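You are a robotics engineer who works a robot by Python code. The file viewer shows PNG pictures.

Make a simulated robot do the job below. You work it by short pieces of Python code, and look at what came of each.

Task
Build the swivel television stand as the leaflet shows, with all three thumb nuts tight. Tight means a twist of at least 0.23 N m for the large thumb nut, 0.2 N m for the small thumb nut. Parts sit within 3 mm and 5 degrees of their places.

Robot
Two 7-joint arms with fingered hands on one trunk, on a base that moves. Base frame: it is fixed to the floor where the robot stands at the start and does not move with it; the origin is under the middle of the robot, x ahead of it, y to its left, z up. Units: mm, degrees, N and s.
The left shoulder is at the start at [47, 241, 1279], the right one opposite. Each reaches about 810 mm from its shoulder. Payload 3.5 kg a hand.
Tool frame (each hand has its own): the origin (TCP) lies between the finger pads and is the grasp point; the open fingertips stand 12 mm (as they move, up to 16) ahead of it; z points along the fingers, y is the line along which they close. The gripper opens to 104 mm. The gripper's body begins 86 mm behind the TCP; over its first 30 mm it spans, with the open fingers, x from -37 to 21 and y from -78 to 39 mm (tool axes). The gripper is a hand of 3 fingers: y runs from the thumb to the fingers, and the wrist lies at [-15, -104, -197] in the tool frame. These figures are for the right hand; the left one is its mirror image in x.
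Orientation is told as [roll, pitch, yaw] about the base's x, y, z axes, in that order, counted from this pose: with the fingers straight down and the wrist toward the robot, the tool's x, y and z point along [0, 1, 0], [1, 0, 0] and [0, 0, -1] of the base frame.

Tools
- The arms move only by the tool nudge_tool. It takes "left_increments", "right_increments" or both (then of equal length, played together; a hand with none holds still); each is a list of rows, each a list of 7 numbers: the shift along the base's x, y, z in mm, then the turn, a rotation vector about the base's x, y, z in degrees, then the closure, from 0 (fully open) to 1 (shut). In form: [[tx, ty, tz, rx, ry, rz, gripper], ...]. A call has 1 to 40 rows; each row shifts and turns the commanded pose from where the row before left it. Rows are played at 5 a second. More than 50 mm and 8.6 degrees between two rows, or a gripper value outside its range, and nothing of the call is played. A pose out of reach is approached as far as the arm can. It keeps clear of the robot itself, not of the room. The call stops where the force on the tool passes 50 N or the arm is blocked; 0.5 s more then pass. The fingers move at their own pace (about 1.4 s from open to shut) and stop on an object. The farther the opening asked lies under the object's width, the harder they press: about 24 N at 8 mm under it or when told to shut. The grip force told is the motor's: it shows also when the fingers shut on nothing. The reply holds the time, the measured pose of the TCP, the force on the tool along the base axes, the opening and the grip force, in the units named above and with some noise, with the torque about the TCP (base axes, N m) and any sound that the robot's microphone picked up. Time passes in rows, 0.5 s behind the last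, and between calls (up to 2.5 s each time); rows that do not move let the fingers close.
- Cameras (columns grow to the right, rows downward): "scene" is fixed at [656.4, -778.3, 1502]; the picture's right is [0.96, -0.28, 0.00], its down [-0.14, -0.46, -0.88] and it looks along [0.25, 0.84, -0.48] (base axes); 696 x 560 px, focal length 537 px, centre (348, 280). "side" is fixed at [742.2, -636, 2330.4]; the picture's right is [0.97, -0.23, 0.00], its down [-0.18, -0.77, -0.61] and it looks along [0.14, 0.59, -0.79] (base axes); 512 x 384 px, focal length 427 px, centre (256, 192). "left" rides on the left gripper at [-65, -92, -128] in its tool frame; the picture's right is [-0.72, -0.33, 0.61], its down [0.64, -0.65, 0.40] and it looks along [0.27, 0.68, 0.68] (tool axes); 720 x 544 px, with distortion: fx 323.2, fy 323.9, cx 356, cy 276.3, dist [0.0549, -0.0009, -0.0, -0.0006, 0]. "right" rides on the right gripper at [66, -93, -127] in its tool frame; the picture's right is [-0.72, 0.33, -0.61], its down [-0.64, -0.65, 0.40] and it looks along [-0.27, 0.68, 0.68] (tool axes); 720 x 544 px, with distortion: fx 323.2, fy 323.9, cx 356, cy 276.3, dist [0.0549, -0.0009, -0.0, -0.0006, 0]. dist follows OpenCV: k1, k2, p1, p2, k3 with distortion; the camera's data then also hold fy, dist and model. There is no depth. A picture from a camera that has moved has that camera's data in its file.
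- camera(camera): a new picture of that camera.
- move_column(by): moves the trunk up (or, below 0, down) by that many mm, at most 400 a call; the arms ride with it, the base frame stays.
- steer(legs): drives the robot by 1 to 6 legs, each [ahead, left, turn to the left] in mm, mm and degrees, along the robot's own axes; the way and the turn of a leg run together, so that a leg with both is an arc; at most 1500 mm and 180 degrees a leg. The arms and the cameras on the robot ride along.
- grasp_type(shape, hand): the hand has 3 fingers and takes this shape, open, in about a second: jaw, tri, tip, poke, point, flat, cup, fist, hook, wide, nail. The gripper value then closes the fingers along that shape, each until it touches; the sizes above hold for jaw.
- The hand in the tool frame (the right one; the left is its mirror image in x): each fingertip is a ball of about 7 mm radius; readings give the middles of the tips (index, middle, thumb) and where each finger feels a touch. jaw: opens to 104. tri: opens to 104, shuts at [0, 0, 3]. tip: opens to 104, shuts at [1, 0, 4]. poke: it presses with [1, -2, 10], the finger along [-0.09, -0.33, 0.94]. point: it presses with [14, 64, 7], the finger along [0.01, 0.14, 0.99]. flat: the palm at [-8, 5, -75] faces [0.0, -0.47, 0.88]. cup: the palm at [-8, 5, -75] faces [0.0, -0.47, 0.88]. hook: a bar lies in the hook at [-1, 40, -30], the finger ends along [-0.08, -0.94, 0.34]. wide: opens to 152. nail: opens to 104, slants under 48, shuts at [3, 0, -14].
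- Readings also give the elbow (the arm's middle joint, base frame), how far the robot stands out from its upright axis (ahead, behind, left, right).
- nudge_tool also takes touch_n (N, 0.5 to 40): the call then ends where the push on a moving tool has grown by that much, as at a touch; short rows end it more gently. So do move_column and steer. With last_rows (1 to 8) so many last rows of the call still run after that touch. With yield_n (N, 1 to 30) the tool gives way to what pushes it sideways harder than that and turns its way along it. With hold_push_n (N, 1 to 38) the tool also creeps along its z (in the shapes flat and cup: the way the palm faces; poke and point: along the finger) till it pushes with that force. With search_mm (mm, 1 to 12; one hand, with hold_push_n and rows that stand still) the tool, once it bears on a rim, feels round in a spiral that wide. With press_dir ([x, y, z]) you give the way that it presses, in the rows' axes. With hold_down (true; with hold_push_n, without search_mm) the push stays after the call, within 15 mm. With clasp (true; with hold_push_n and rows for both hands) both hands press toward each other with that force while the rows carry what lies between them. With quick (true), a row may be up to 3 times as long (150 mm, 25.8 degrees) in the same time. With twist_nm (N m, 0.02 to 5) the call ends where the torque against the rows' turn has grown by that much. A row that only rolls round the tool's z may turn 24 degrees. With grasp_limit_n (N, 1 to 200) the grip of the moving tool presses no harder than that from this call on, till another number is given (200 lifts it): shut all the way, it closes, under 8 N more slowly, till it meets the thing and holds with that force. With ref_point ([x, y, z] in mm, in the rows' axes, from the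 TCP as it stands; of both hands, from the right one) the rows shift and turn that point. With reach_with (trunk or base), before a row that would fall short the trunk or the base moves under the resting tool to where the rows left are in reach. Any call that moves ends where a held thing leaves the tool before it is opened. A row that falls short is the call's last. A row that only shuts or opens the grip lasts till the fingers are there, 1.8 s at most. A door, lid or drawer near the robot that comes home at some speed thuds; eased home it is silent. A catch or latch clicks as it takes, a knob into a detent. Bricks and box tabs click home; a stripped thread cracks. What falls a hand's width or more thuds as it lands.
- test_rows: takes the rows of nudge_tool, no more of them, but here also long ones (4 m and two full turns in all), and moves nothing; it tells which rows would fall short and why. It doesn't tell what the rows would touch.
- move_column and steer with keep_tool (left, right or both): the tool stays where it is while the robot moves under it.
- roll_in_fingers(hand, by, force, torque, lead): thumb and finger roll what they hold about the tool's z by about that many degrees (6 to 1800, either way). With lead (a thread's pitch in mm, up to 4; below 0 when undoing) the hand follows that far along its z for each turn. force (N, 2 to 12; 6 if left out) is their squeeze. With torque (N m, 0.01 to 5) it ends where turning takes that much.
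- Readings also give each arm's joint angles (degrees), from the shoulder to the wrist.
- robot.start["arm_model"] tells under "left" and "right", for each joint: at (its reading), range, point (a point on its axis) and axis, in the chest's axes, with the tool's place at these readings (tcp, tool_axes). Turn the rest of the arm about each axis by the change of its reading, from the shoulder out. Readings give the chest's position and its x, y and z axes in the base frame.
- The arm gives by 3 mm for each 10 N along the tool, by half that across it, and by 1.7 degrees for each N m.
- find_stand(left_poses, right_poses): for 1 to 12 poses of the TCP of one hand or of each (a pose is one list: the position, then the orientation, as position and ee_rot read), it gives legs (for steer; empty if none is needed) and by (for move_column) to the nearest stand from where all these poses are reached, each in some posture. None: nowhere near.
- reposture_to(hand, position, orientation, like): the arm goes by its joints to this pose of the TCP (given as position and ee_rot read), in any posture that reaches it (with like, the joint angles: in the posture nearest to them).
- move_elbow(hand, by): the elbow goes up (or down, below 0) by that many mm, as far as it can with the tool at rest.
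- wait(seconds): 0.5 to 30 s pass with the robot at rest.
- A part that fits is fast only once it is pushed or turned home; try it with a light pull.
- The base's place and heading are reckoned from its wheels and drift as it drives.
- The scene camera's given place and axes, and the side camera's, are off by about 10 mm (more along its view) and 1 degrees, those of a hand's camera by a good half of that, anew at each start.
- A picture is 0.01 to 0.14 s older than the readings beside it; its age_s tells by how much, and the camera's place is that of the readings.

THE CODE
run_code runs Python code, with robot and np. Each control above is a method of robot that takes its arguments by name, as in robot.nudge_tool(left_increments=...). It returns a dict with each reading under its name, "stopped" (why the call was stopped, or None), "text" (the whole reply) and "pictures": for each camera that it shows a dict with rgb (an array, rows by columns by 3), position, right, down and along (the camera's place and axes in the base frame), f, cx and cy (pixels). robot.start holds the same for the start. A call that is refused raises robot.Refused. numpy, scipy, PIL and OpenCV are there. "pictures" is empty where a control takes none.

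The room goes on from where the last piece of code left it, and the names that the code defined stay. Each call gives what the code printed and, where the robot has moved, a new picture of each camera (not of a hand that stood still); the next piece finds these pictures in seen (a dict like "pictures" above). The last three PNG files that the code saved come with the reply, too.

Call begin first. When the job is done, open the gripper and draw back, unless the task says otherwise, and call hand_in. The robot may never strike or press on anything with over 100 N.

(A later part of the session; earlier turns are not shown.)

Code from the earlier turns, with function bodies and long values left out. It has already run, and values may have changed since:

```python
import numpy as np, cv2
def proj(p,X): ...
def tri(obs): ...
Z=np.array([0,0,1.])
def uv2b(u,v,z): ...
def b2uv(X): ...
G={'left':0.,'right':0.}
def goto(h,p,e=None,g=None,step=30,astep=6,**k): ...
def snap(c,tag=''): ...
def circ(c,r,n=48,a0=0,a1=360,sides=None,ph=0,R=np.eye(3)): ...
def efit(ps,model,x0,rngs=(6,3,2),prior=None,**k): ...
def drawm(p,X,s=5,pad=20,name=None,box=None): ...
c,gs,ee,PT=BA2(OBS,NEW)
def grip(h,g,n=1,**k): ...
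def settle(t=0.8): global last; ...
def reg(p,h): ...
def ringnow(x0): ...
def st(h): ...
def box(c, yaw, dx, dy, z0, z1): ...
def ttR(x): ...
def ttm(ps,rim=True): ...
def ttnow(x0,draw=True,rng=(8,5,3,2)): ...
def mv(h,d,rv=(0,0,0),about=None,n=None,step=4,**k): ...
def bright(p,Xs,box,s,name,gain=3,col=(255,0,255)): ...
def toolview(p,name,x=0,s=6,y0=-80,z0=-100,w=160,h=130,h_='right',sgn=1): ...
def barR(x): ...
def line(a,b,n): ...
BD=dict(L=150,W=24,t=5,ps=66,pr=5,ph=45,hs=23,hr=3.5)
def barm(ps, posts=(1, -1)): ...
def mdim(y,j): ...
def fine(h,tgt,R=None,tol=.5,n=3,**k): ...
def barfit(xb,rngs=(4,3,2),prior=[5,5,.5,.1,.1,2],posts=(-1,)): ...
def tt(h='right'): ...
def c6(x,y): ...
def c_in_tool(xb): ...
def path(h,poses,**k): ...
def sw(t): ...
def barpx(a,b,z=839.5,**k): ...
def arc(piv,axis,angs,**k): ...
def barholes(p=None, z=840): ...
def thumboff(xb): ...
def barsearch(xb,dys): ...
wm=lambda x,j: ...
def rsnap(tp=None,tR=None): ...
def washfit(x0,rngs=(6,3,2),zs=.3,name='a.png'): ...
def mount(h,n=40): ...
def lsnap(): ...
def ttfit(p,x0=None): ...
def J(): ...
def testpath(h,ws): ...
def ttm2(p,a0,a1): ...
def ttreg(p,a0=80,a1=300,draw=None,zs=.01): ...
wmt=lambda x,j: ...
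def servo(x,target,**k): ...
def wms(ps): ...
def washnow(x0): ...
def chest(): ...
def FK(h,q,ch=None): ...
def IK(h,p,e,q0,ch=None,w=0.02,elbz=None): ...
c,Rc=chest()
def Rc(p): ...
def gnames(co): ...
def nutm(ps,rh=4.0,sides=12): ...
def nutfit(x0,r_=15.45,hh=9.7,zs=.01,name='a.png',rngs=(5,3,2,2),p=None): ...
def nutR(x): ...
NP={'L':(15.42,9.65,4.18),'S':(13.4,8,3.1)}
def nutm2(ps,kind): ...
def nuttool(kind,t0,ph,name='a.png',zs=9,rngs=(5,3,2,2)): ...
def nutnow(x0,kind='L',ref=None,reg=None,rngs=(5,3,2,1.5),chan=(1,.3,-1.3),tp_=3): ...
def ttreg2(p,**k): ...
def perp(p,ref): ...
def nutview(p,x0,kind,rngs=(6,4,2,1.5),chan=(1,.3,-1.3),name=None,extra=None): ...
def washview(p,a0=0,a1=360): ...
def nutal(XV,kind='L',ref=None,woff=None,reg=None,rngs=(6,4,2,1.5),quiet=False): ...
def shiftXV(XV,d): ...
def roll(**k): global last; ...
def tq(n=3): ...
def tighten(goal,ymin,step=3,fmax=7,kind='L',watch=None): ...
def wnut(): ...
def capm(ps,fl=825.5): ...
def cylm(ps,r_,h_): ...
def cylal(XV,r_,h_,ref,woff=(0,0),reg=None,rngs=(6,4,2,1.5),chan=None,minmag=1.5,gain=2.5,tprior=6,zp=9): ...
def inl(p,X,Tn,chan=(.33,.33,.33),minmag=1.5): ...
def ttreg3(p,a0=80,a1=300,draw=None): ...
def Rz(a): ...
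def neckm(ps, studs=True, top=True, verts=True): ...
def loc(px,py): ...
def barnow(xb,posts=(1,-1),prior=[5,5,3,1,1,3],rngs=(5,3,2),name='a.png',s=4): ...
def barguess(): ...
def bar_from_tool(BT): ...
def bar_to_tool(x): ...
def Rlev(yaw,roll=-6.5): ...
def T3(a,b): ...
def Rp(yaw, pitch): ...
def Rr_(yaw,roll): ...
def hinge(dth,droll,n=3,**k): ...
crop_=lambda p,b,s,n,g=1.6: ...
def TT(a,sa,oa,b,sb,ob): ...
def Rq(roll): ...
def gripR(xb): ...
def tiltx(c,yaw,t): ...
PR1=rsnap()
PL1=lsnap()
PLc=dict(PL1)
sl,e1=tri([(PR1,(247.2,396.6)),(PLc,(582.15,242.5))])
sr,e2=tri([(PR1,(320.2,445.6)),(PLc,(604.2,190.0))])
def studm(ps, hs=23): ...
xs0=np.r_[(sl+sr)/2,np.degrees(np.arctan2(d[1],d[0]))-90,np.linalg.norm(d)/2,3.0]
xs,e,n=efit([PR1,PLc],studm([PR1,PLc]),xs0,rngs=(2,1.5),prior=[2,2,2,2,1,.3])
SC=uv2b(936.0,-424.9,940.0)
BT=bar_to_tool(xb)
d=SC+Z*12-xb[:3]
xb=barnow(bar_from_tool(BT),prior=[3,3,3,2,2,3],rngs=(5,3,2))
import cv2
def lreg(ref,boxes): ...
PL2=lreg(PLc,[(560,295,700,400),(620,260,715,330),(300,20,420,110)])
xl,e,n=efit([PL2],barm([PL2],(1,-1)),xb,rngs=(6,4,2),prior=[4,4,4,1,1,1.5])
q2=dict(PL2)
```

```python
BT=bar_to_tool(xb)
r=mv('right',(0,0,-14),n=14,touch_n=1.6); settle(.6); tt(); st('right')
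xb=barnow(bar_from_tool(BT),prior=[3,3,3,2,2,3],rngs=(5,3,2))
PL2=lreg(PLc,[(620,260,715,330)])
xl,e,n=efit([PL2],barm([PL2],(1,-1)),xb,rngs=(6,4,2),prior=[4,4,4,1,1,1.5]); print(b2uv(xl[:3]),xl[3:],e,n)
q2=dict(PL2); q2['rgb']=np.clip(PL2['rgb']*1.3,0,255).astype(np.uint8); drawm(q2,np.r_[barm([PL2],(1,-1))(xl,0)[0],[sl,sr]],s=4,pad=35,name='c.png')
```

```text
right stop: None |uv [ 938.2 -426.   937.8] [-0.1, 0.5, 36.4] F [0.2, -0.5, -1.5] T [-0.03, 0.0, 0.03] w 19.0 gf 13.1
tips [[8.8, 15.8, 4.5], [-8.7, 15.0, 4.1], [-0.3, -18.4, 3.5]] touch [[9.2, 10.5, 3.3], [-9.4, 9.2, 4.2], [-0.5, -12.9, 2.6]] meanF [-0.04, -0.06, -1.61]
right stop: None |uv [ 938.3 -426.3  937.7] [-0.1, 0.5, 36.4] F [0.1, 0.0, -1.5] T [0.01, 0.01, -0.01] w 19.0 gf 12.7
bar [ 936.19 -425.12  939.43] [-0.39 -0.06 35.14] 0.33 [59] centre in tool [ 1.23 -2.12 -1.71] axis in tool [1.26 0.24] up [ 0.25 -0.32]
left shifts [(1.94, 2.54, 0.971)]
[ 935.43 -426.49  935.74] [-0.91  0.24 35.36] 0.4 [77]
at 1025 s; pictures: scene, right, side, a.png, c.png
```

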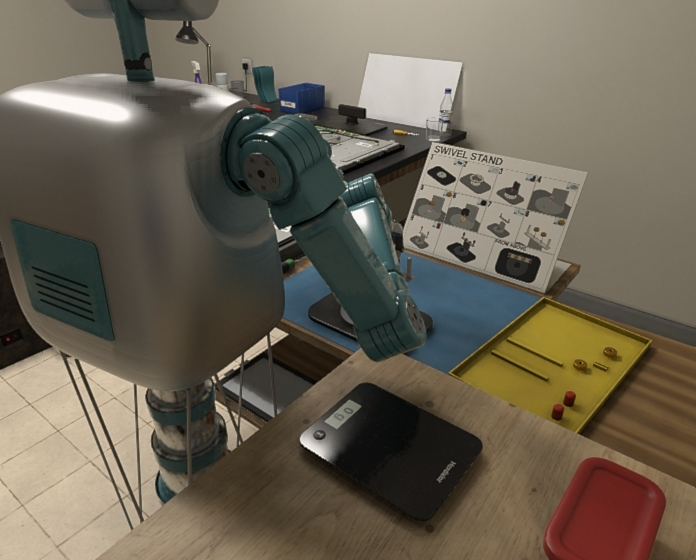

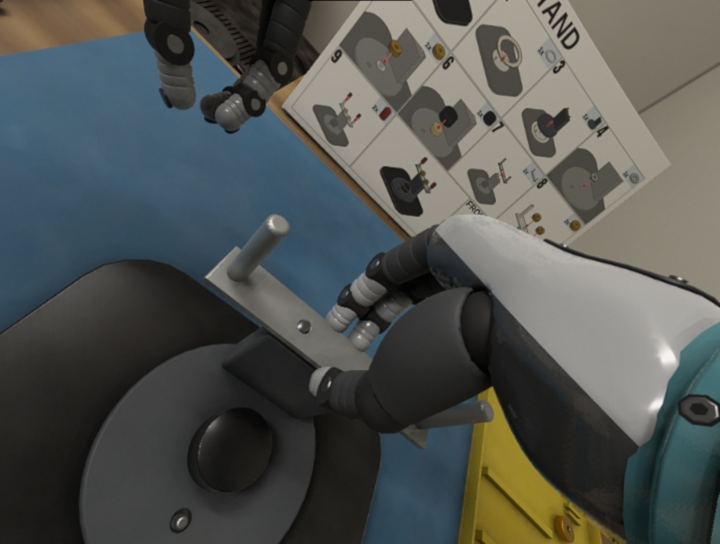

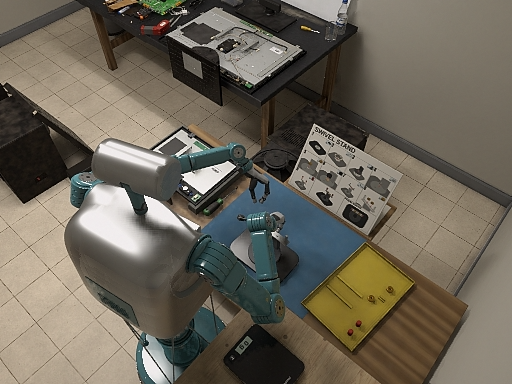

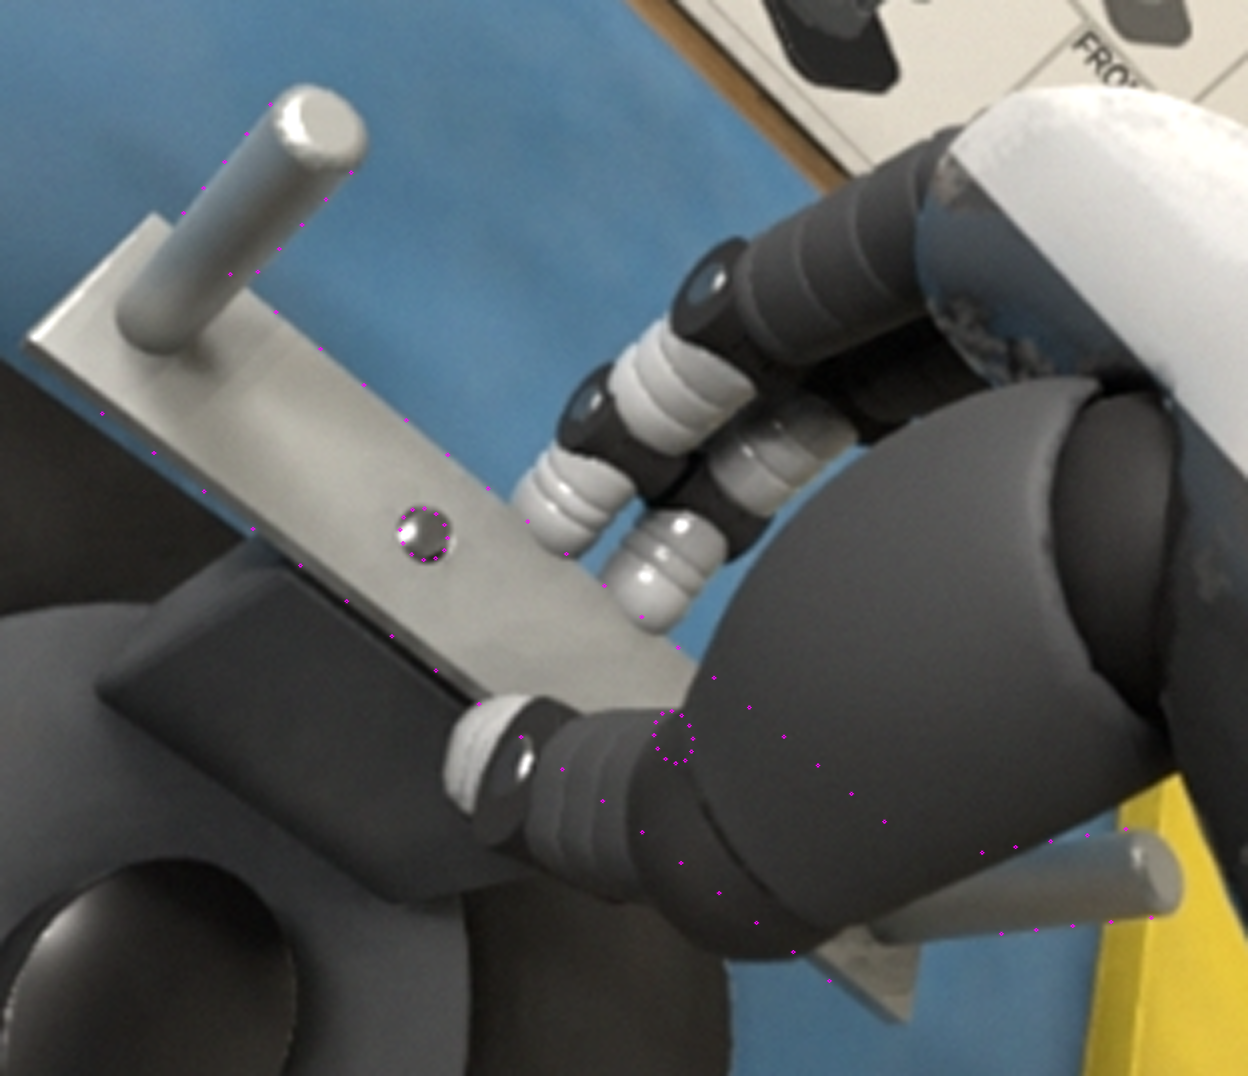

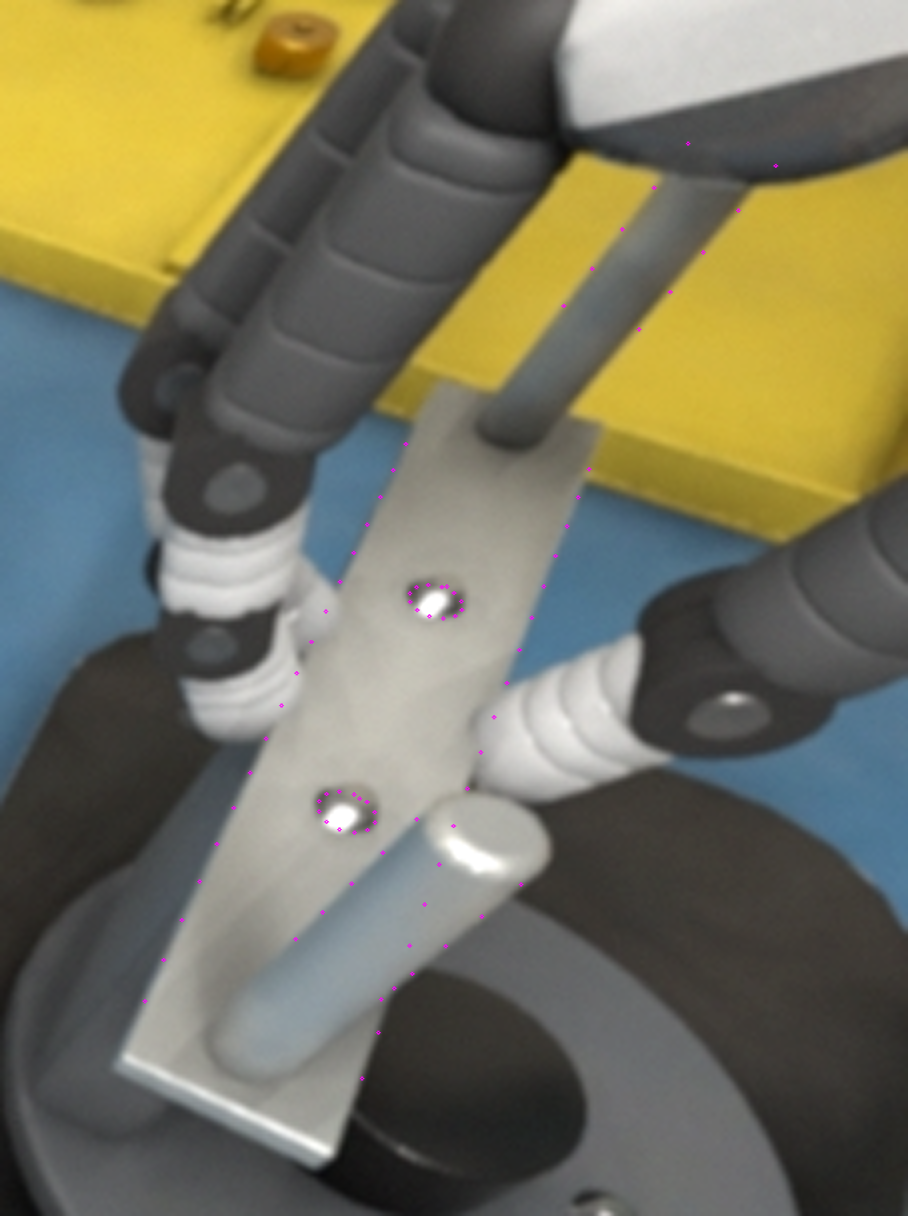

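```python
r=mv('right',(0,0,-14),n=14,touch_n=2.0); settle(.6); tt(); st('right'); J()
xb=barnow(bar_from_tool(BT),prior=[3,3,3,2,2,3],rngs=(5,3,2))
```

```text
right stop: stopped in row 8 (right hand): the force on the tool changed by as much as was asked; the  |uv [ 937.3 -424.6  935. ] [-0.1, 0.5, 36.4] F [0.3, 0.0, 1.3] T [0.04, -0.01, -0.04] w 15.7 gf 12.8
tips [[8.1, 11.3, 3.8], [-9.0, 13.4, 3.8], [0.2, -12.0, 1.9]] touch [[9.5, 11.1, 7.6], [-7.4, 12.0, 8.3], [-4.7, -13.1, 10.3]] meanF [0.12, -0.13, 1.49]
right stop: None |uv [ 937.3 -424.6  935. ] [-0.1, 0.5, 36.4] F [0.9, 0.7, 1.7] T [0.02, -0.02, -0.02] w 15.6 gf 13.0
elbow [ 662. -629. 1018.] [10.6, 29.9, -21.9, 129.9, 7.5, -93.7, 42.6]
bar [ 933.17 -424.26  936.72] [-8.38  6.25 33.37] 0.44 [57] centre in tool [ 0.4  -4.15 -1.69] axis in tool [2.75 3.42] up [2.92 9.45]
at 1028 s; pictures: scene, right, side, a.png
```

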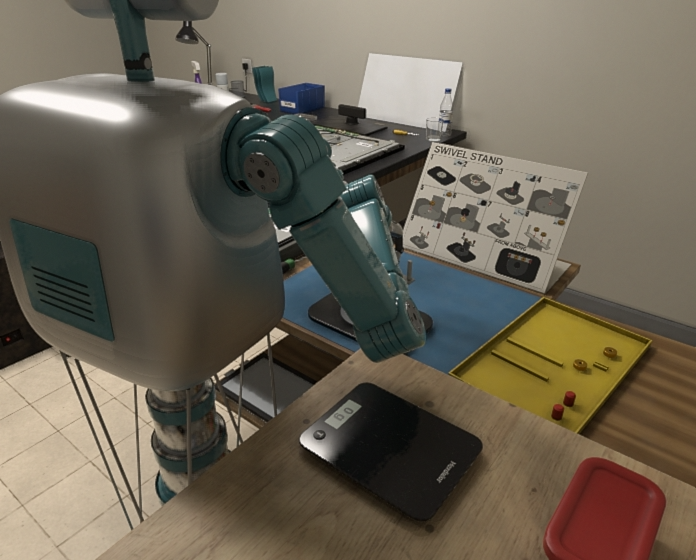

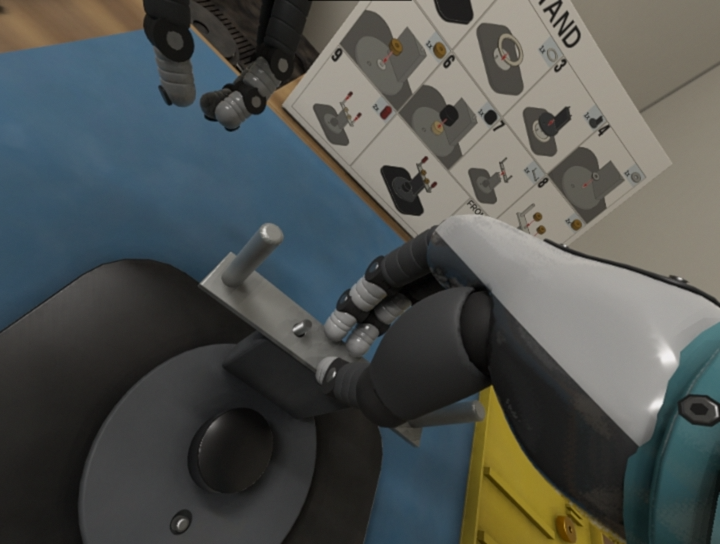

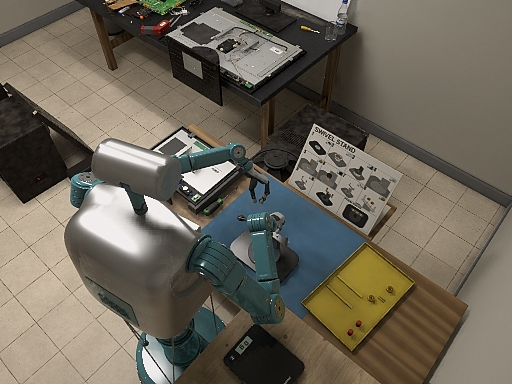

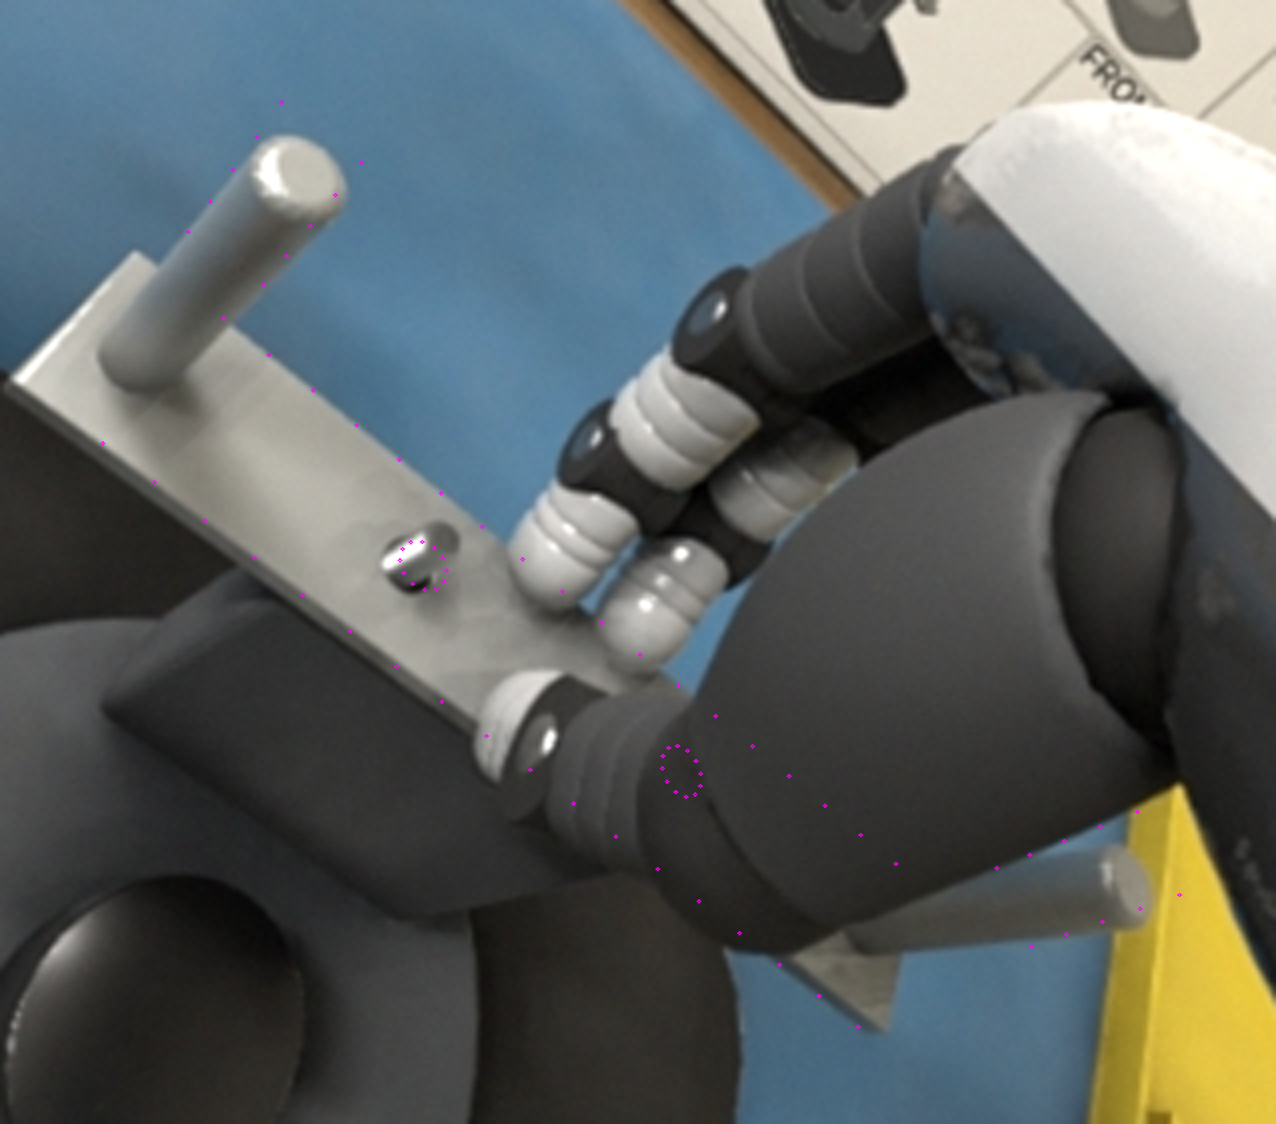

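```python
grip('right',0.62,1); settle(.5); tt()
mv('right',(0,0,25),n=5)
mv('right',uv2b(30,0,25)-uv2b(0,0,0),n=5); settle(.8)
xb=np.r_[SC-Z*9,0,0,35.2]
xb=barnow(xb,prior=[3,3,3,1,1,2],rngs=(5,3,2))
PL2=lreg(PLc,[(620,260,715,330)])
xl,e,n=efit([PL2],barm([PL2],(1,-1)),xb,rngs=(6,4,2),prior=[4,4,4,1,1,1.5]); print(b2uv(xl[:3]),xl[3:],e,n)
q2=dict(PL2); q2['rgb']=np.clip(PL2['rgb']*1.3,0,255).astype(np.uint8); drawm(q2,np.r_[barm([PL2],(1,-1))(xl,0)[0],[sl,sr]],s=4,pad=35,name='c.png')
```

```text
right stop: None |uv [ 939.3 -426.   934.9] [-0.1, 0.6, 36.4] F [-0.1, -0.7, -0.2] T [0.01, 0.01, 0.0] w 39.2 gf 0.0
tips [[8.9, 26.6, 4.3], [-8.6, 26.8, 4.2], [0.2, -29.3, 2.9]] touch None meanF [0.08, -0.28, -0.49]
right stop: None |uv [ 937.5 -426.5  959.1] [-0.1, 0.5, 36.4] F [0.4, -0.7, -0.2] T [-0.04, -0.02, -0.02] w 38.9 gf 0.1
right stop: None |uv [ 968.3 -425.7  983.8] [-0.2, 0.6, 36.5] F [-0.5, -0.6, 0.6] T [0.03, 0.03, -0.02] w 38.9 gf 0.0
bar [ 938.68 -425.21  924.73] [ 0.79 -3.53 35.89] 0.32 [79] centre in tool [  0.73 -28.92  59.22] axis in tool [0.56 1.32] up [ 1.36 -3.81]
left shifts [(0.89, 0.94, 0.986)]
[ 935.34 -424.69  926.35] [-1.23  1.53 36.26] 0.24 [70]
at 1033 s; pictures: scene, right, side, a.png, c.png
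```

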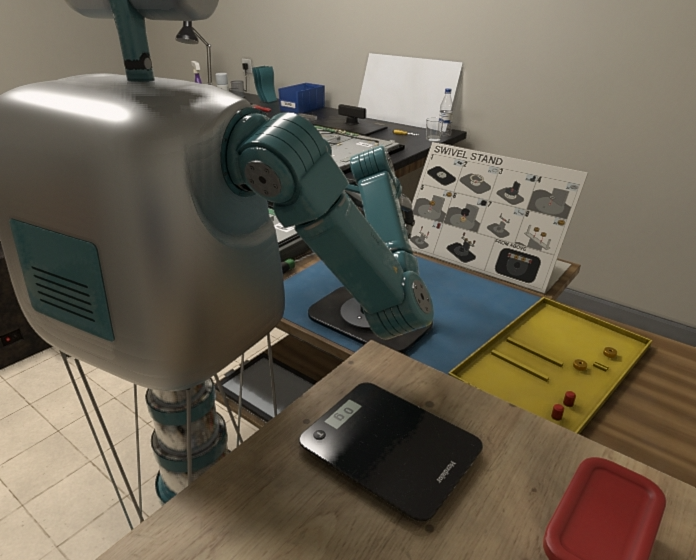

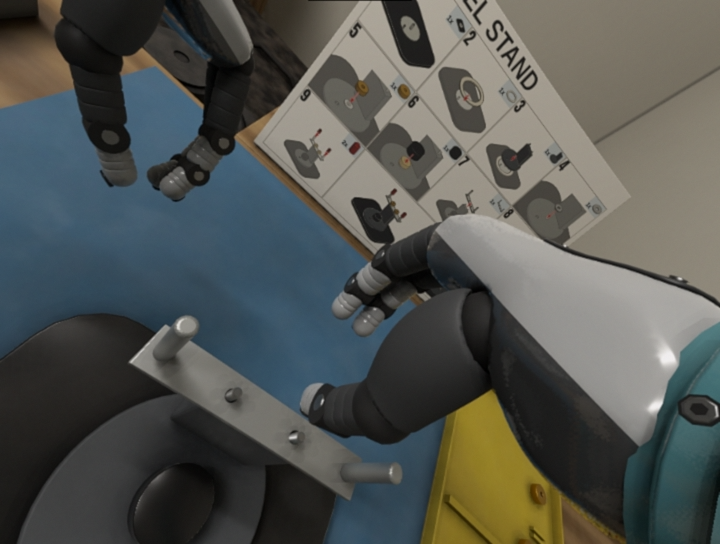

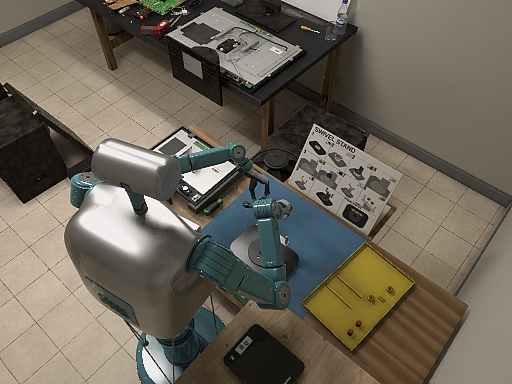

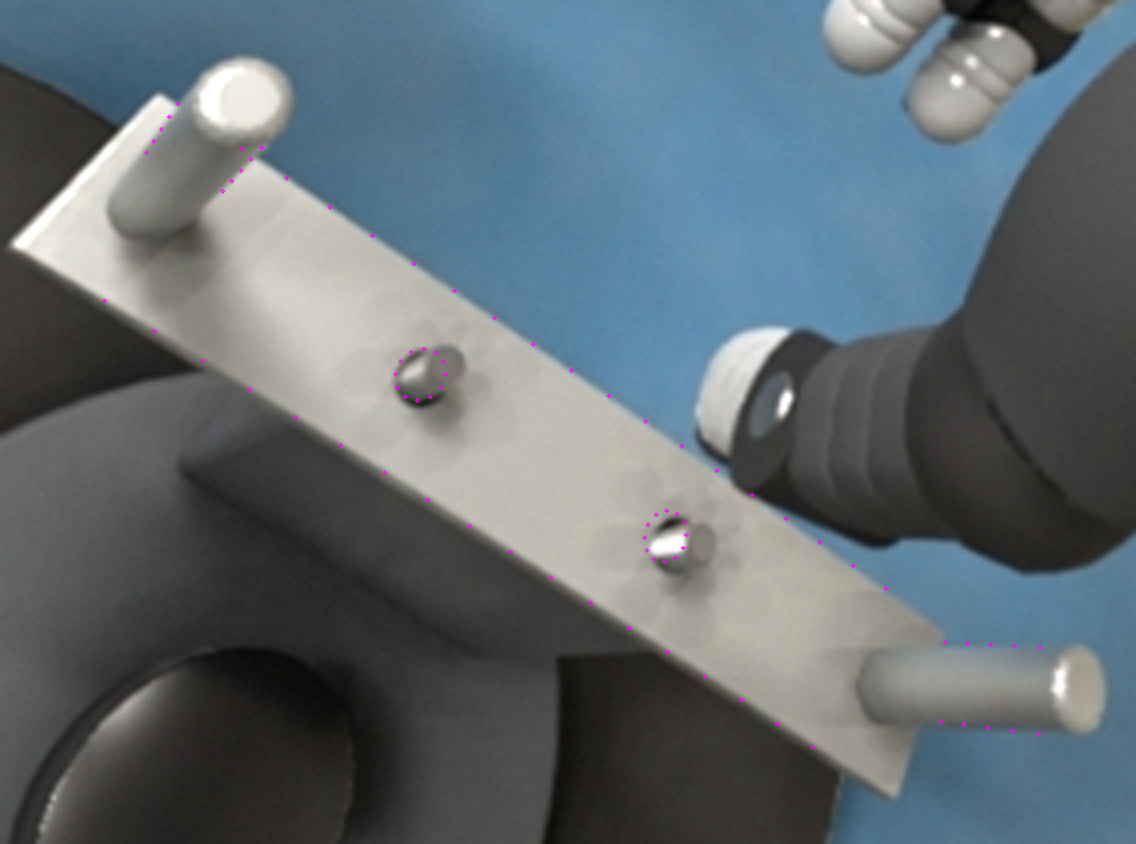

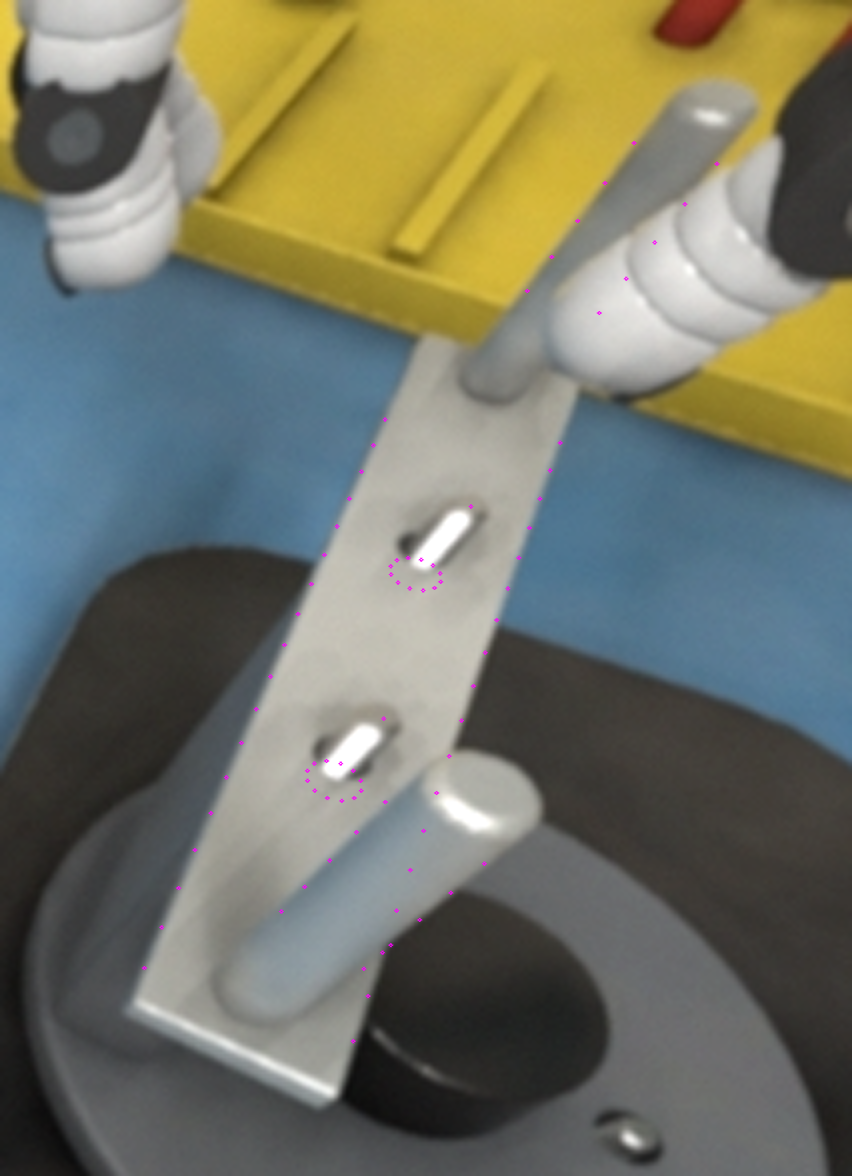

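```python
print(NP)
testpath('right',[(uv2b(1020,-450,1000),[0,0,30]),(uv2b(1040,-650,980),[0,0,15]),(uv2b(1020,-830,900),[0,0,0]),(uv2b(1011,-845,835),[0,0,0])])
testpath('right',[(uv2b(1020,-450,1000),[0,0,30]),(uv2b(1040,-650,980),[0,0,15]),(uv2b(1090,-870,900),[0,0,-10]),(uv2b(1090.8,-879.4,835),[0,0,-10])])
```

```text
{'L': (15.05, 9.4, 4.08), 'S': (13.4, 8, 3.1)}
every row is in reach
every row is in reach
at 1033 s; pictures: scene, side
```

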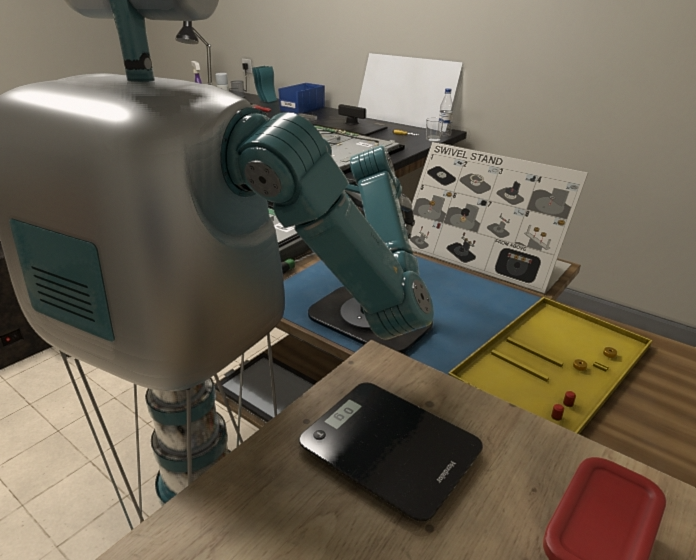

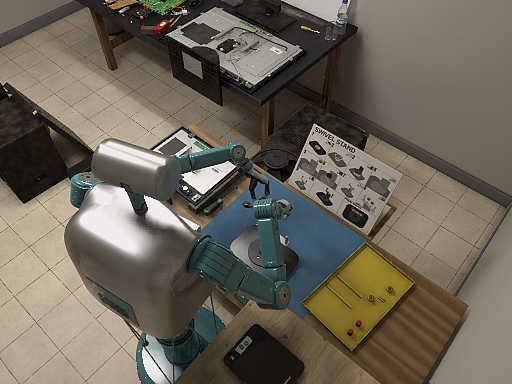

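```python
def barm2(ps,dims=None):
    def m(x,j):
        D=dict(BD); 
        if len(x)>6: D.update(L=x[6],ps=x[7],ph=x[8],pr=x[9],W=x[10])
        Rm=barR(x); c=x[:3]; ex,ey,ez=Rm.T; cam=ps[j]['position']; out=[]
        for s in (1,-1):
            o=c+s*ex*D['W']/2; o=o-ez*D['t']*((cam-o)@ex*s>0); out.append(line(o-ey*D['L']/2,o+ey*D['L']/2,18))
            o=c+s*ey*D['L']/2; o=o-ez*D['t']*((cam-o)@ey*s>0); out.append(line(o-ex*D['W']/2,o+ex*D['W']/2,8))
            b=c+s*ey*D['ps']; w=np.cross(ez,cam-b); w/=np.linalg.norm(w)
            for s2 in (1,-1): out.append(line(b+s2*w*D['pr']+ez*8,b+s2*w*D['pr']+ez*D['ph'],7))
            a=np.degrees(np.arctan2(*(Rm.T@(b-cam))[1::-1]))
            out.append(circ(b+ez*D['ph'],D['pr'],7,a-60,a+60,R=Rm))
            out.append(circ(b,D['pr'],5,a+130,a+230,R=Rm))
        return np.concatenate([a for a,b in out]),np.concatenate([b for a,b in out])
    return m
PR3=rsnap(); PL3=lsnap()
x0=np.r_[uv2b(936.3,-425,931),0,0,35.8]
res=[]
for p,nm in ((PR3,'a.png'),(PL3,'b.png')):
    x=x0.copy()
    if p is PL3: x[:3]+=uv2b(1.7,2.9,-.4)-uv2b(0,0,0)
    x,e,n=efit([p],barm2([p]),np.r_[x,150,66,48,5,24],rngs=(8,6,4,2),prior=[5,5,5,.3,.3,2,.3,1,4,.3,.3]); print(b2uv(x[:3]),x[3:],e,n); res.append(x)
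    q2=dict(p); q2['rgb']=np.clip(p['rgb']*1.3,0,255).astype(np.uint8); drawm(q2,barm2([p])(x,0)[0],s=4,pad=15,name=nm)
```

```text
[ 936.61 -424.33  931.84] [  0.66  -0.68  36.27 150.01  66.02  45.06   4.94  23.04] 0.14 [100]
[ 937.08 -426.82  926.63] [ -0.05   0.01  36.24 149.99  67.96  46.29   5.13  24.01] 0.18 [99]
at 1033 s; pictures: a.png, b.png
```

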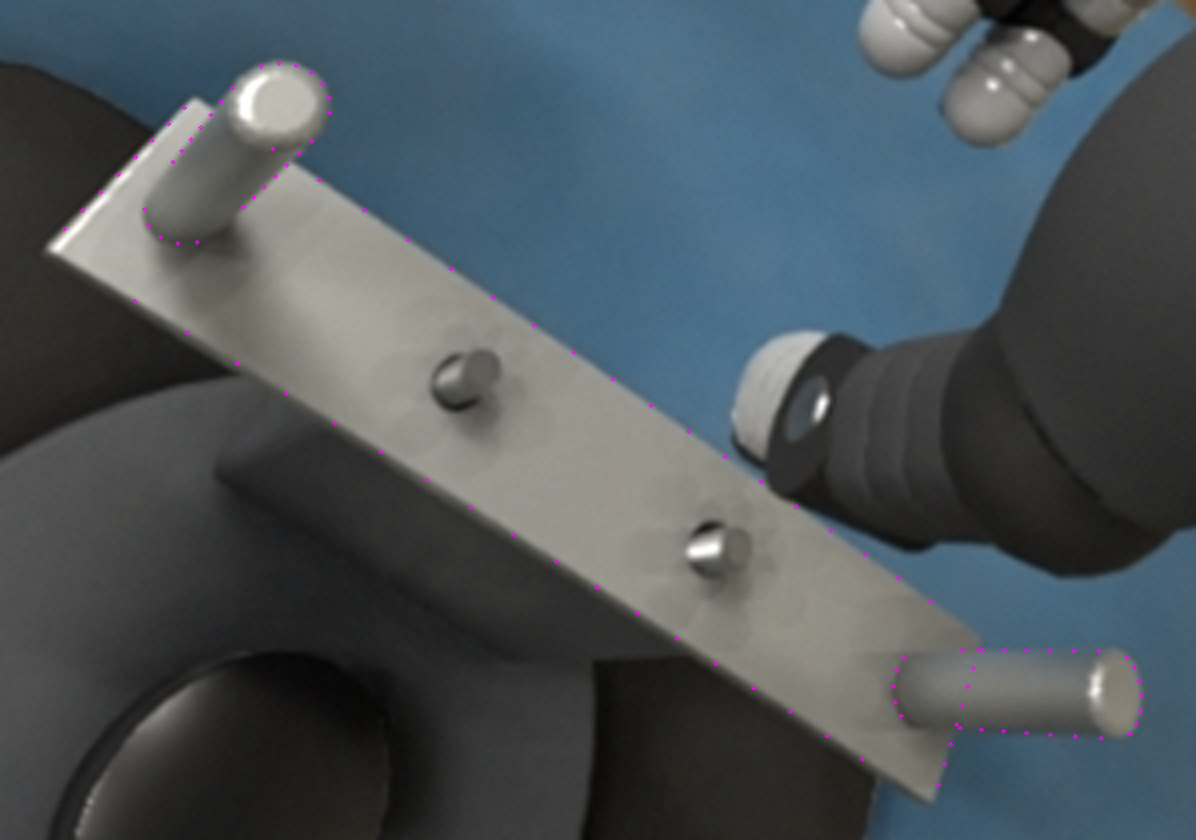

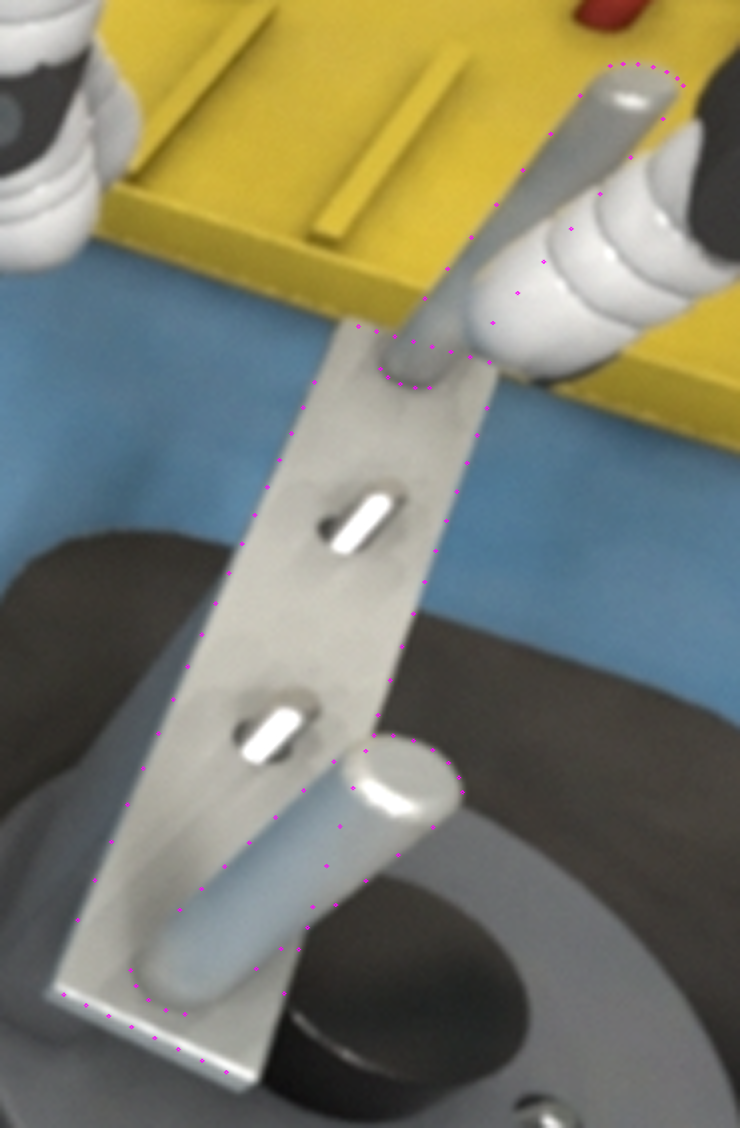

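```python
def barm3(ps):
    def m(x,j):
        D=BD; Rm=barR(x); c=x[:3]; ex,ey,ez=Rm.T; cam=ps[j]['position']; out=[]
        for s in (1,-1):
            o=c+s*ex*D['W']/2; out.append(line(o-ey*D['L']/2,o+ey*D['L']/2,18))
            o=c+s*ey*D['L']/2
            if (cam-o)@ey*s<20: out.append(line(o-ex*D['W']/2,o+ex*D['W']/2,6))
            b=c+s*ey*D['ps']; w=np.cross(ez,cam-b); w/=np.linalg.norm(w)
            for s2 in (1,-1): out.append(line(b+s2*w*D['pr']+ez*8,b+s2*w*D['pr']+ez*D['ph'],7))
            a=np.degrees(np.arctan2(*(Rm.T@(b-cam))[1::-1]))
            out.append(circ(b+ez*(D['ph']-.3),D['pr'],7,a-60,a+60,R=Rm))
            out.append(circ(b,D['pr'],5,a+130,a+230,R=Rm))
        return np.concatenate([a for a,b in out]),np.concatenate([b for a,b in out])
    return m
XB0=np.r_[uv2b(936.4,-424.8,931.2),0,0,36.25]
BOFF={'right':np.zeros(3),'left':uv2b(1.0,1.0,-2)-uv2b(0,0,0)}
def breg(p,name=None,rngs=(7,5,3,2),quiet=False,keep=True):
    x0=XB0.copy(); x0[:3]+=BOFF[p['cam']]
    m=barm3([p]); x,e,n=efit([p],m,x0,rngs=rngs,prior=[3,3,3,.3,.3,.7])
    if keep: BOFF[p['cam']]=x[:3]-XB0[:3]
    if not quiet: print(' breg',p['cam'],b2uv(x[:3]-XB0[:3]),x[3:],e,n)
    if name:
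        q2=dict(p); q2['rgb']=np.clip(p['rgb']*1.3,0,255).astype(np.uint8); drawm(q2,m(x,0)[0],s=4,pad=15,name=name)
    Rr=barR(XB0)@barR(x).T; q=dict(p); q['position']=XB0[:3]+Rr@(p['position']-x[:3])
    for k in ('right','down','along'): q[k]=Rr@p[k]
    return q
a=breg(PR3); b=breg(PL3,'b.png')
xs,e,n=efit([a,b],studm([a,b]),np.r_[SC,35.2,23.1,2.7],rngs=(3,2,1.5),prior=[2,2,2,2,.3,.3]); print(b2uv(xs[:3]),xs[3:],e,n)
for p,j,nm in ((a,0,'a.png'),(b,1,'c.png')):
    q=dict(p); q['rgb']=np.clip(p['rgb']*1.2,0,255).astype(np.uint8); drawm(q,studm([a,b])(xs,j)[0],s=8,pad=15,name=nm)
```

```text
breg right [-0.25  0.43  0.77] [ 0.16 -0.07 36.27] 0.14 [98]
 breg left [2.24 3.82 0.44] [ 0.32 -0.2  36.24] 0.24 [91]
[ 935.97 -424.42  940.21] [35.09 23.07  2.71] 0.34 [37, 38]
at 1033 s; pictures: b.png, a.png, c.png
```

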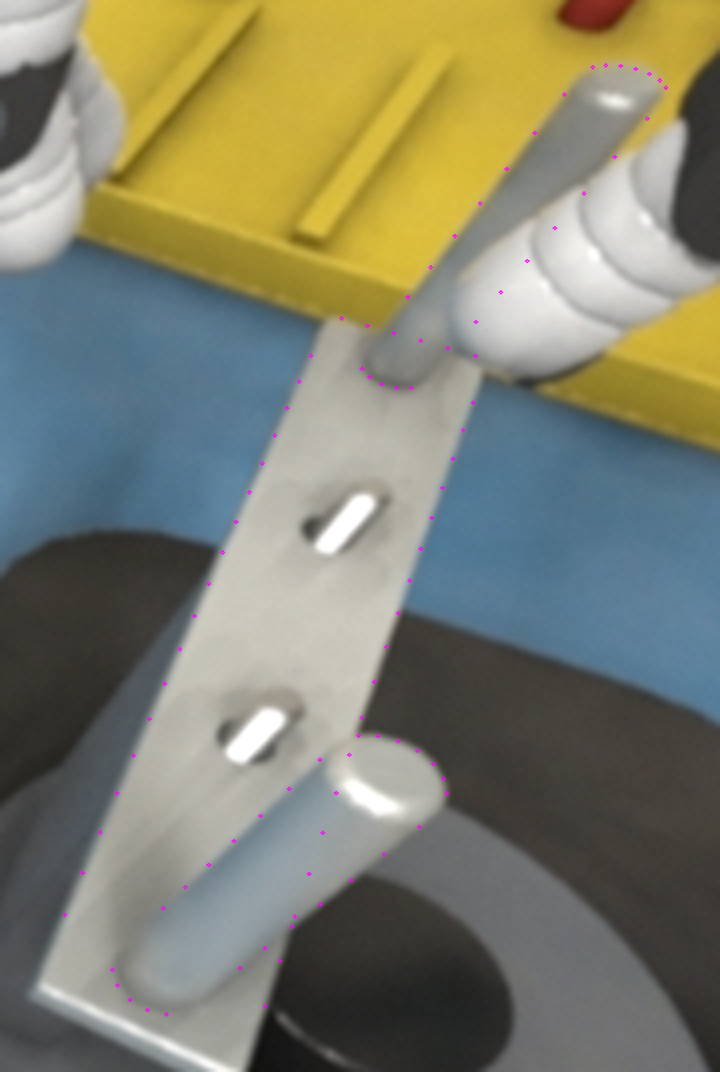

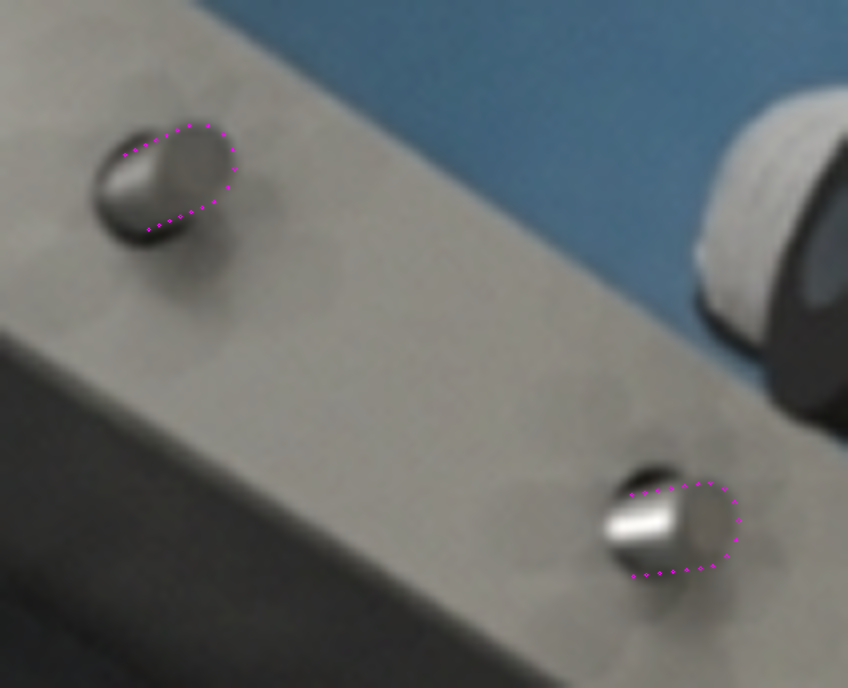

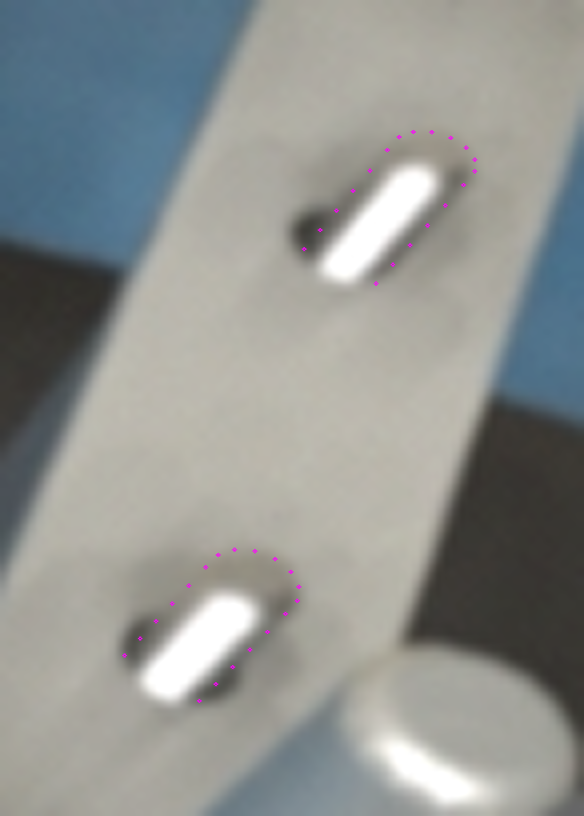

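```python
SLc=xs[:3]+Rz(xs[3])[:,1]*xs[4]; SRc=xs[:3]-Rz(xs[3])[:,1]*xs[4]; print(b2uv(SLc),b2uv(SRc))
goto('right',uv2b(1020,-450,1003),[0,0,30],step=20)
goto('right',uv2b(1040,-650,980),[0,0,15],step=30)
last=robot.grasp_type(shape='tip',hand='right'); G['right']=0
goto('right',uv2b(1040,-845,895),[0,0,0],g=0.5,step=30); settle(.8); J()
PT=rsnap(); print(proj(PT,nS1),proj(PT,nS2))
c=proj(PT,np.array([nS1,nS2])); 
bright(PT,[nS1,nS2],(int(c[:,0].min()-50),int(c[:,1].min()-50),int(c[:,0].max()+50),int(c[:,1].max()+50)),4,'a.png',gain=1.6)
```

```text
[ 936.34 -401.36  940.21] [ 935.61 -447.48  940.21]
right stop: None |uv [1019.1 -450.2 1005. ] [0.0, 0.2, 30.3] F [-0.5, 0.5, 0.4] T [0.03, 0.07, 0.02] w 38.9 gf 0.1
right stop: None |uv [1040.9 -651.1  977.3] [0.3, 0.0, 15.0] F [-0.1, -1.0, -0.2] T [0.0, 0.03, -0.01] w 38.9 gf 0.2
right stop: None |uv [1040.7 -843.9  897.2] [-0.1, 0.1, 0.2] F [0.2, -0.4, -0.8] T [-0.01, 0.02, 0.02] w 52.1 gf 0.1
elbow [ 679. -709. 1079.] [13.0, 45.9, 16.7, 71.7, 25.3, -62.5, 24.4]
Traceback (most recent call last):
  File "code205", line 6, in <module>
    PT=rsnap(); print(proj(PT,nS1),proj(PT,nS2))
                              ^^^
NameError: name 'nS1' is not defined
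at 1040 s; pictures: scene, right, side
```

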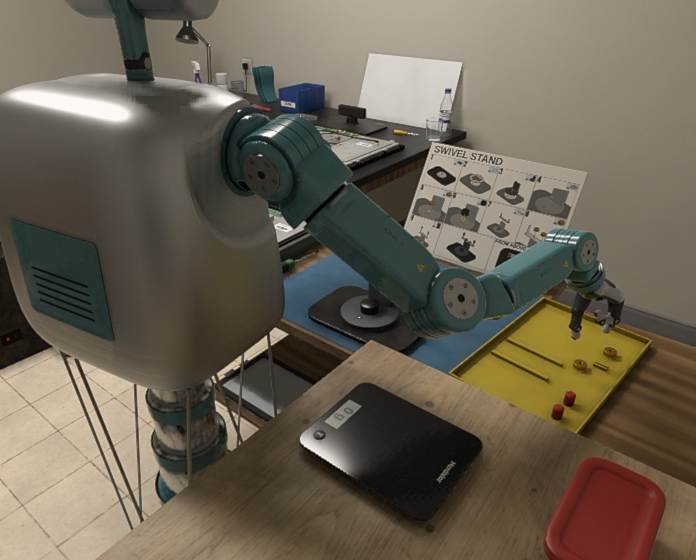

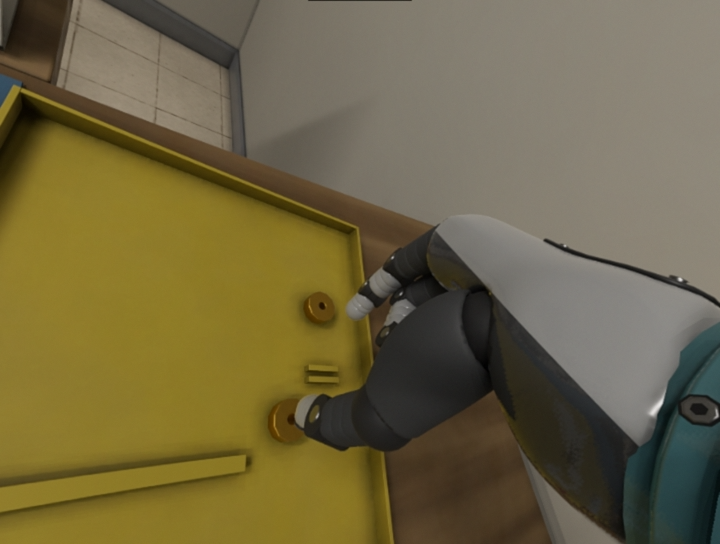

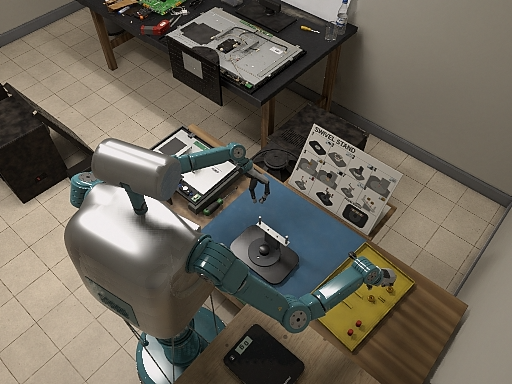

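```python
nS1=uv2b(1090.8,-879.4,837); nS2=uv2b(1011.4,-845.1,838)
goto('right',uv2b(1062,-858,880),[0,0,0],step=15); settle(.8); PTa=rsnap()
goto('right',uv2b(1013,-846,868),[0,0,0],step=15); settle(.8); PTb=rsnap(); J()
for p,nm in ((PTa,'a.png'),(PTb,'b.png')):
    c=proj(p,np.array([nS1,nS2])); print(c)
    bright(p,[nS1,nS2],(int(c[:,0].min()-40),int(c[:,1].min()-40),int(c[:,0].max()+40),int(min(544,c[:,1].max()+40))),5,nm,gain=1.6)
```

```text
right stop: None |uv [1061.5 -859.1  878.9] [-0.2, 0.2, 0.1] F [-1.3, 0.2, -1.2] T [-0.01, 0.01, -0.02] w 52.1 gf 0.1
right stop: None |uv [1011.8 -845.6  867.8] [0.1, -0.3, 0.0] F [-0.7, 0.5, 0.2] T [0.02, 0.02, 0.04] w 52.1 gf 0.1
elbow [ 654. -710. 1070.] [5.5, 44.1, 20.0, 74.4, 25.5, -58.8, 25.2]
[[320.27 324.21]
 [285.19 464.52]]
[[334.93 259.33]
 [308.15 364.72]]
at 1044 s; pictures: scene, right, side, a.png, b.png
```

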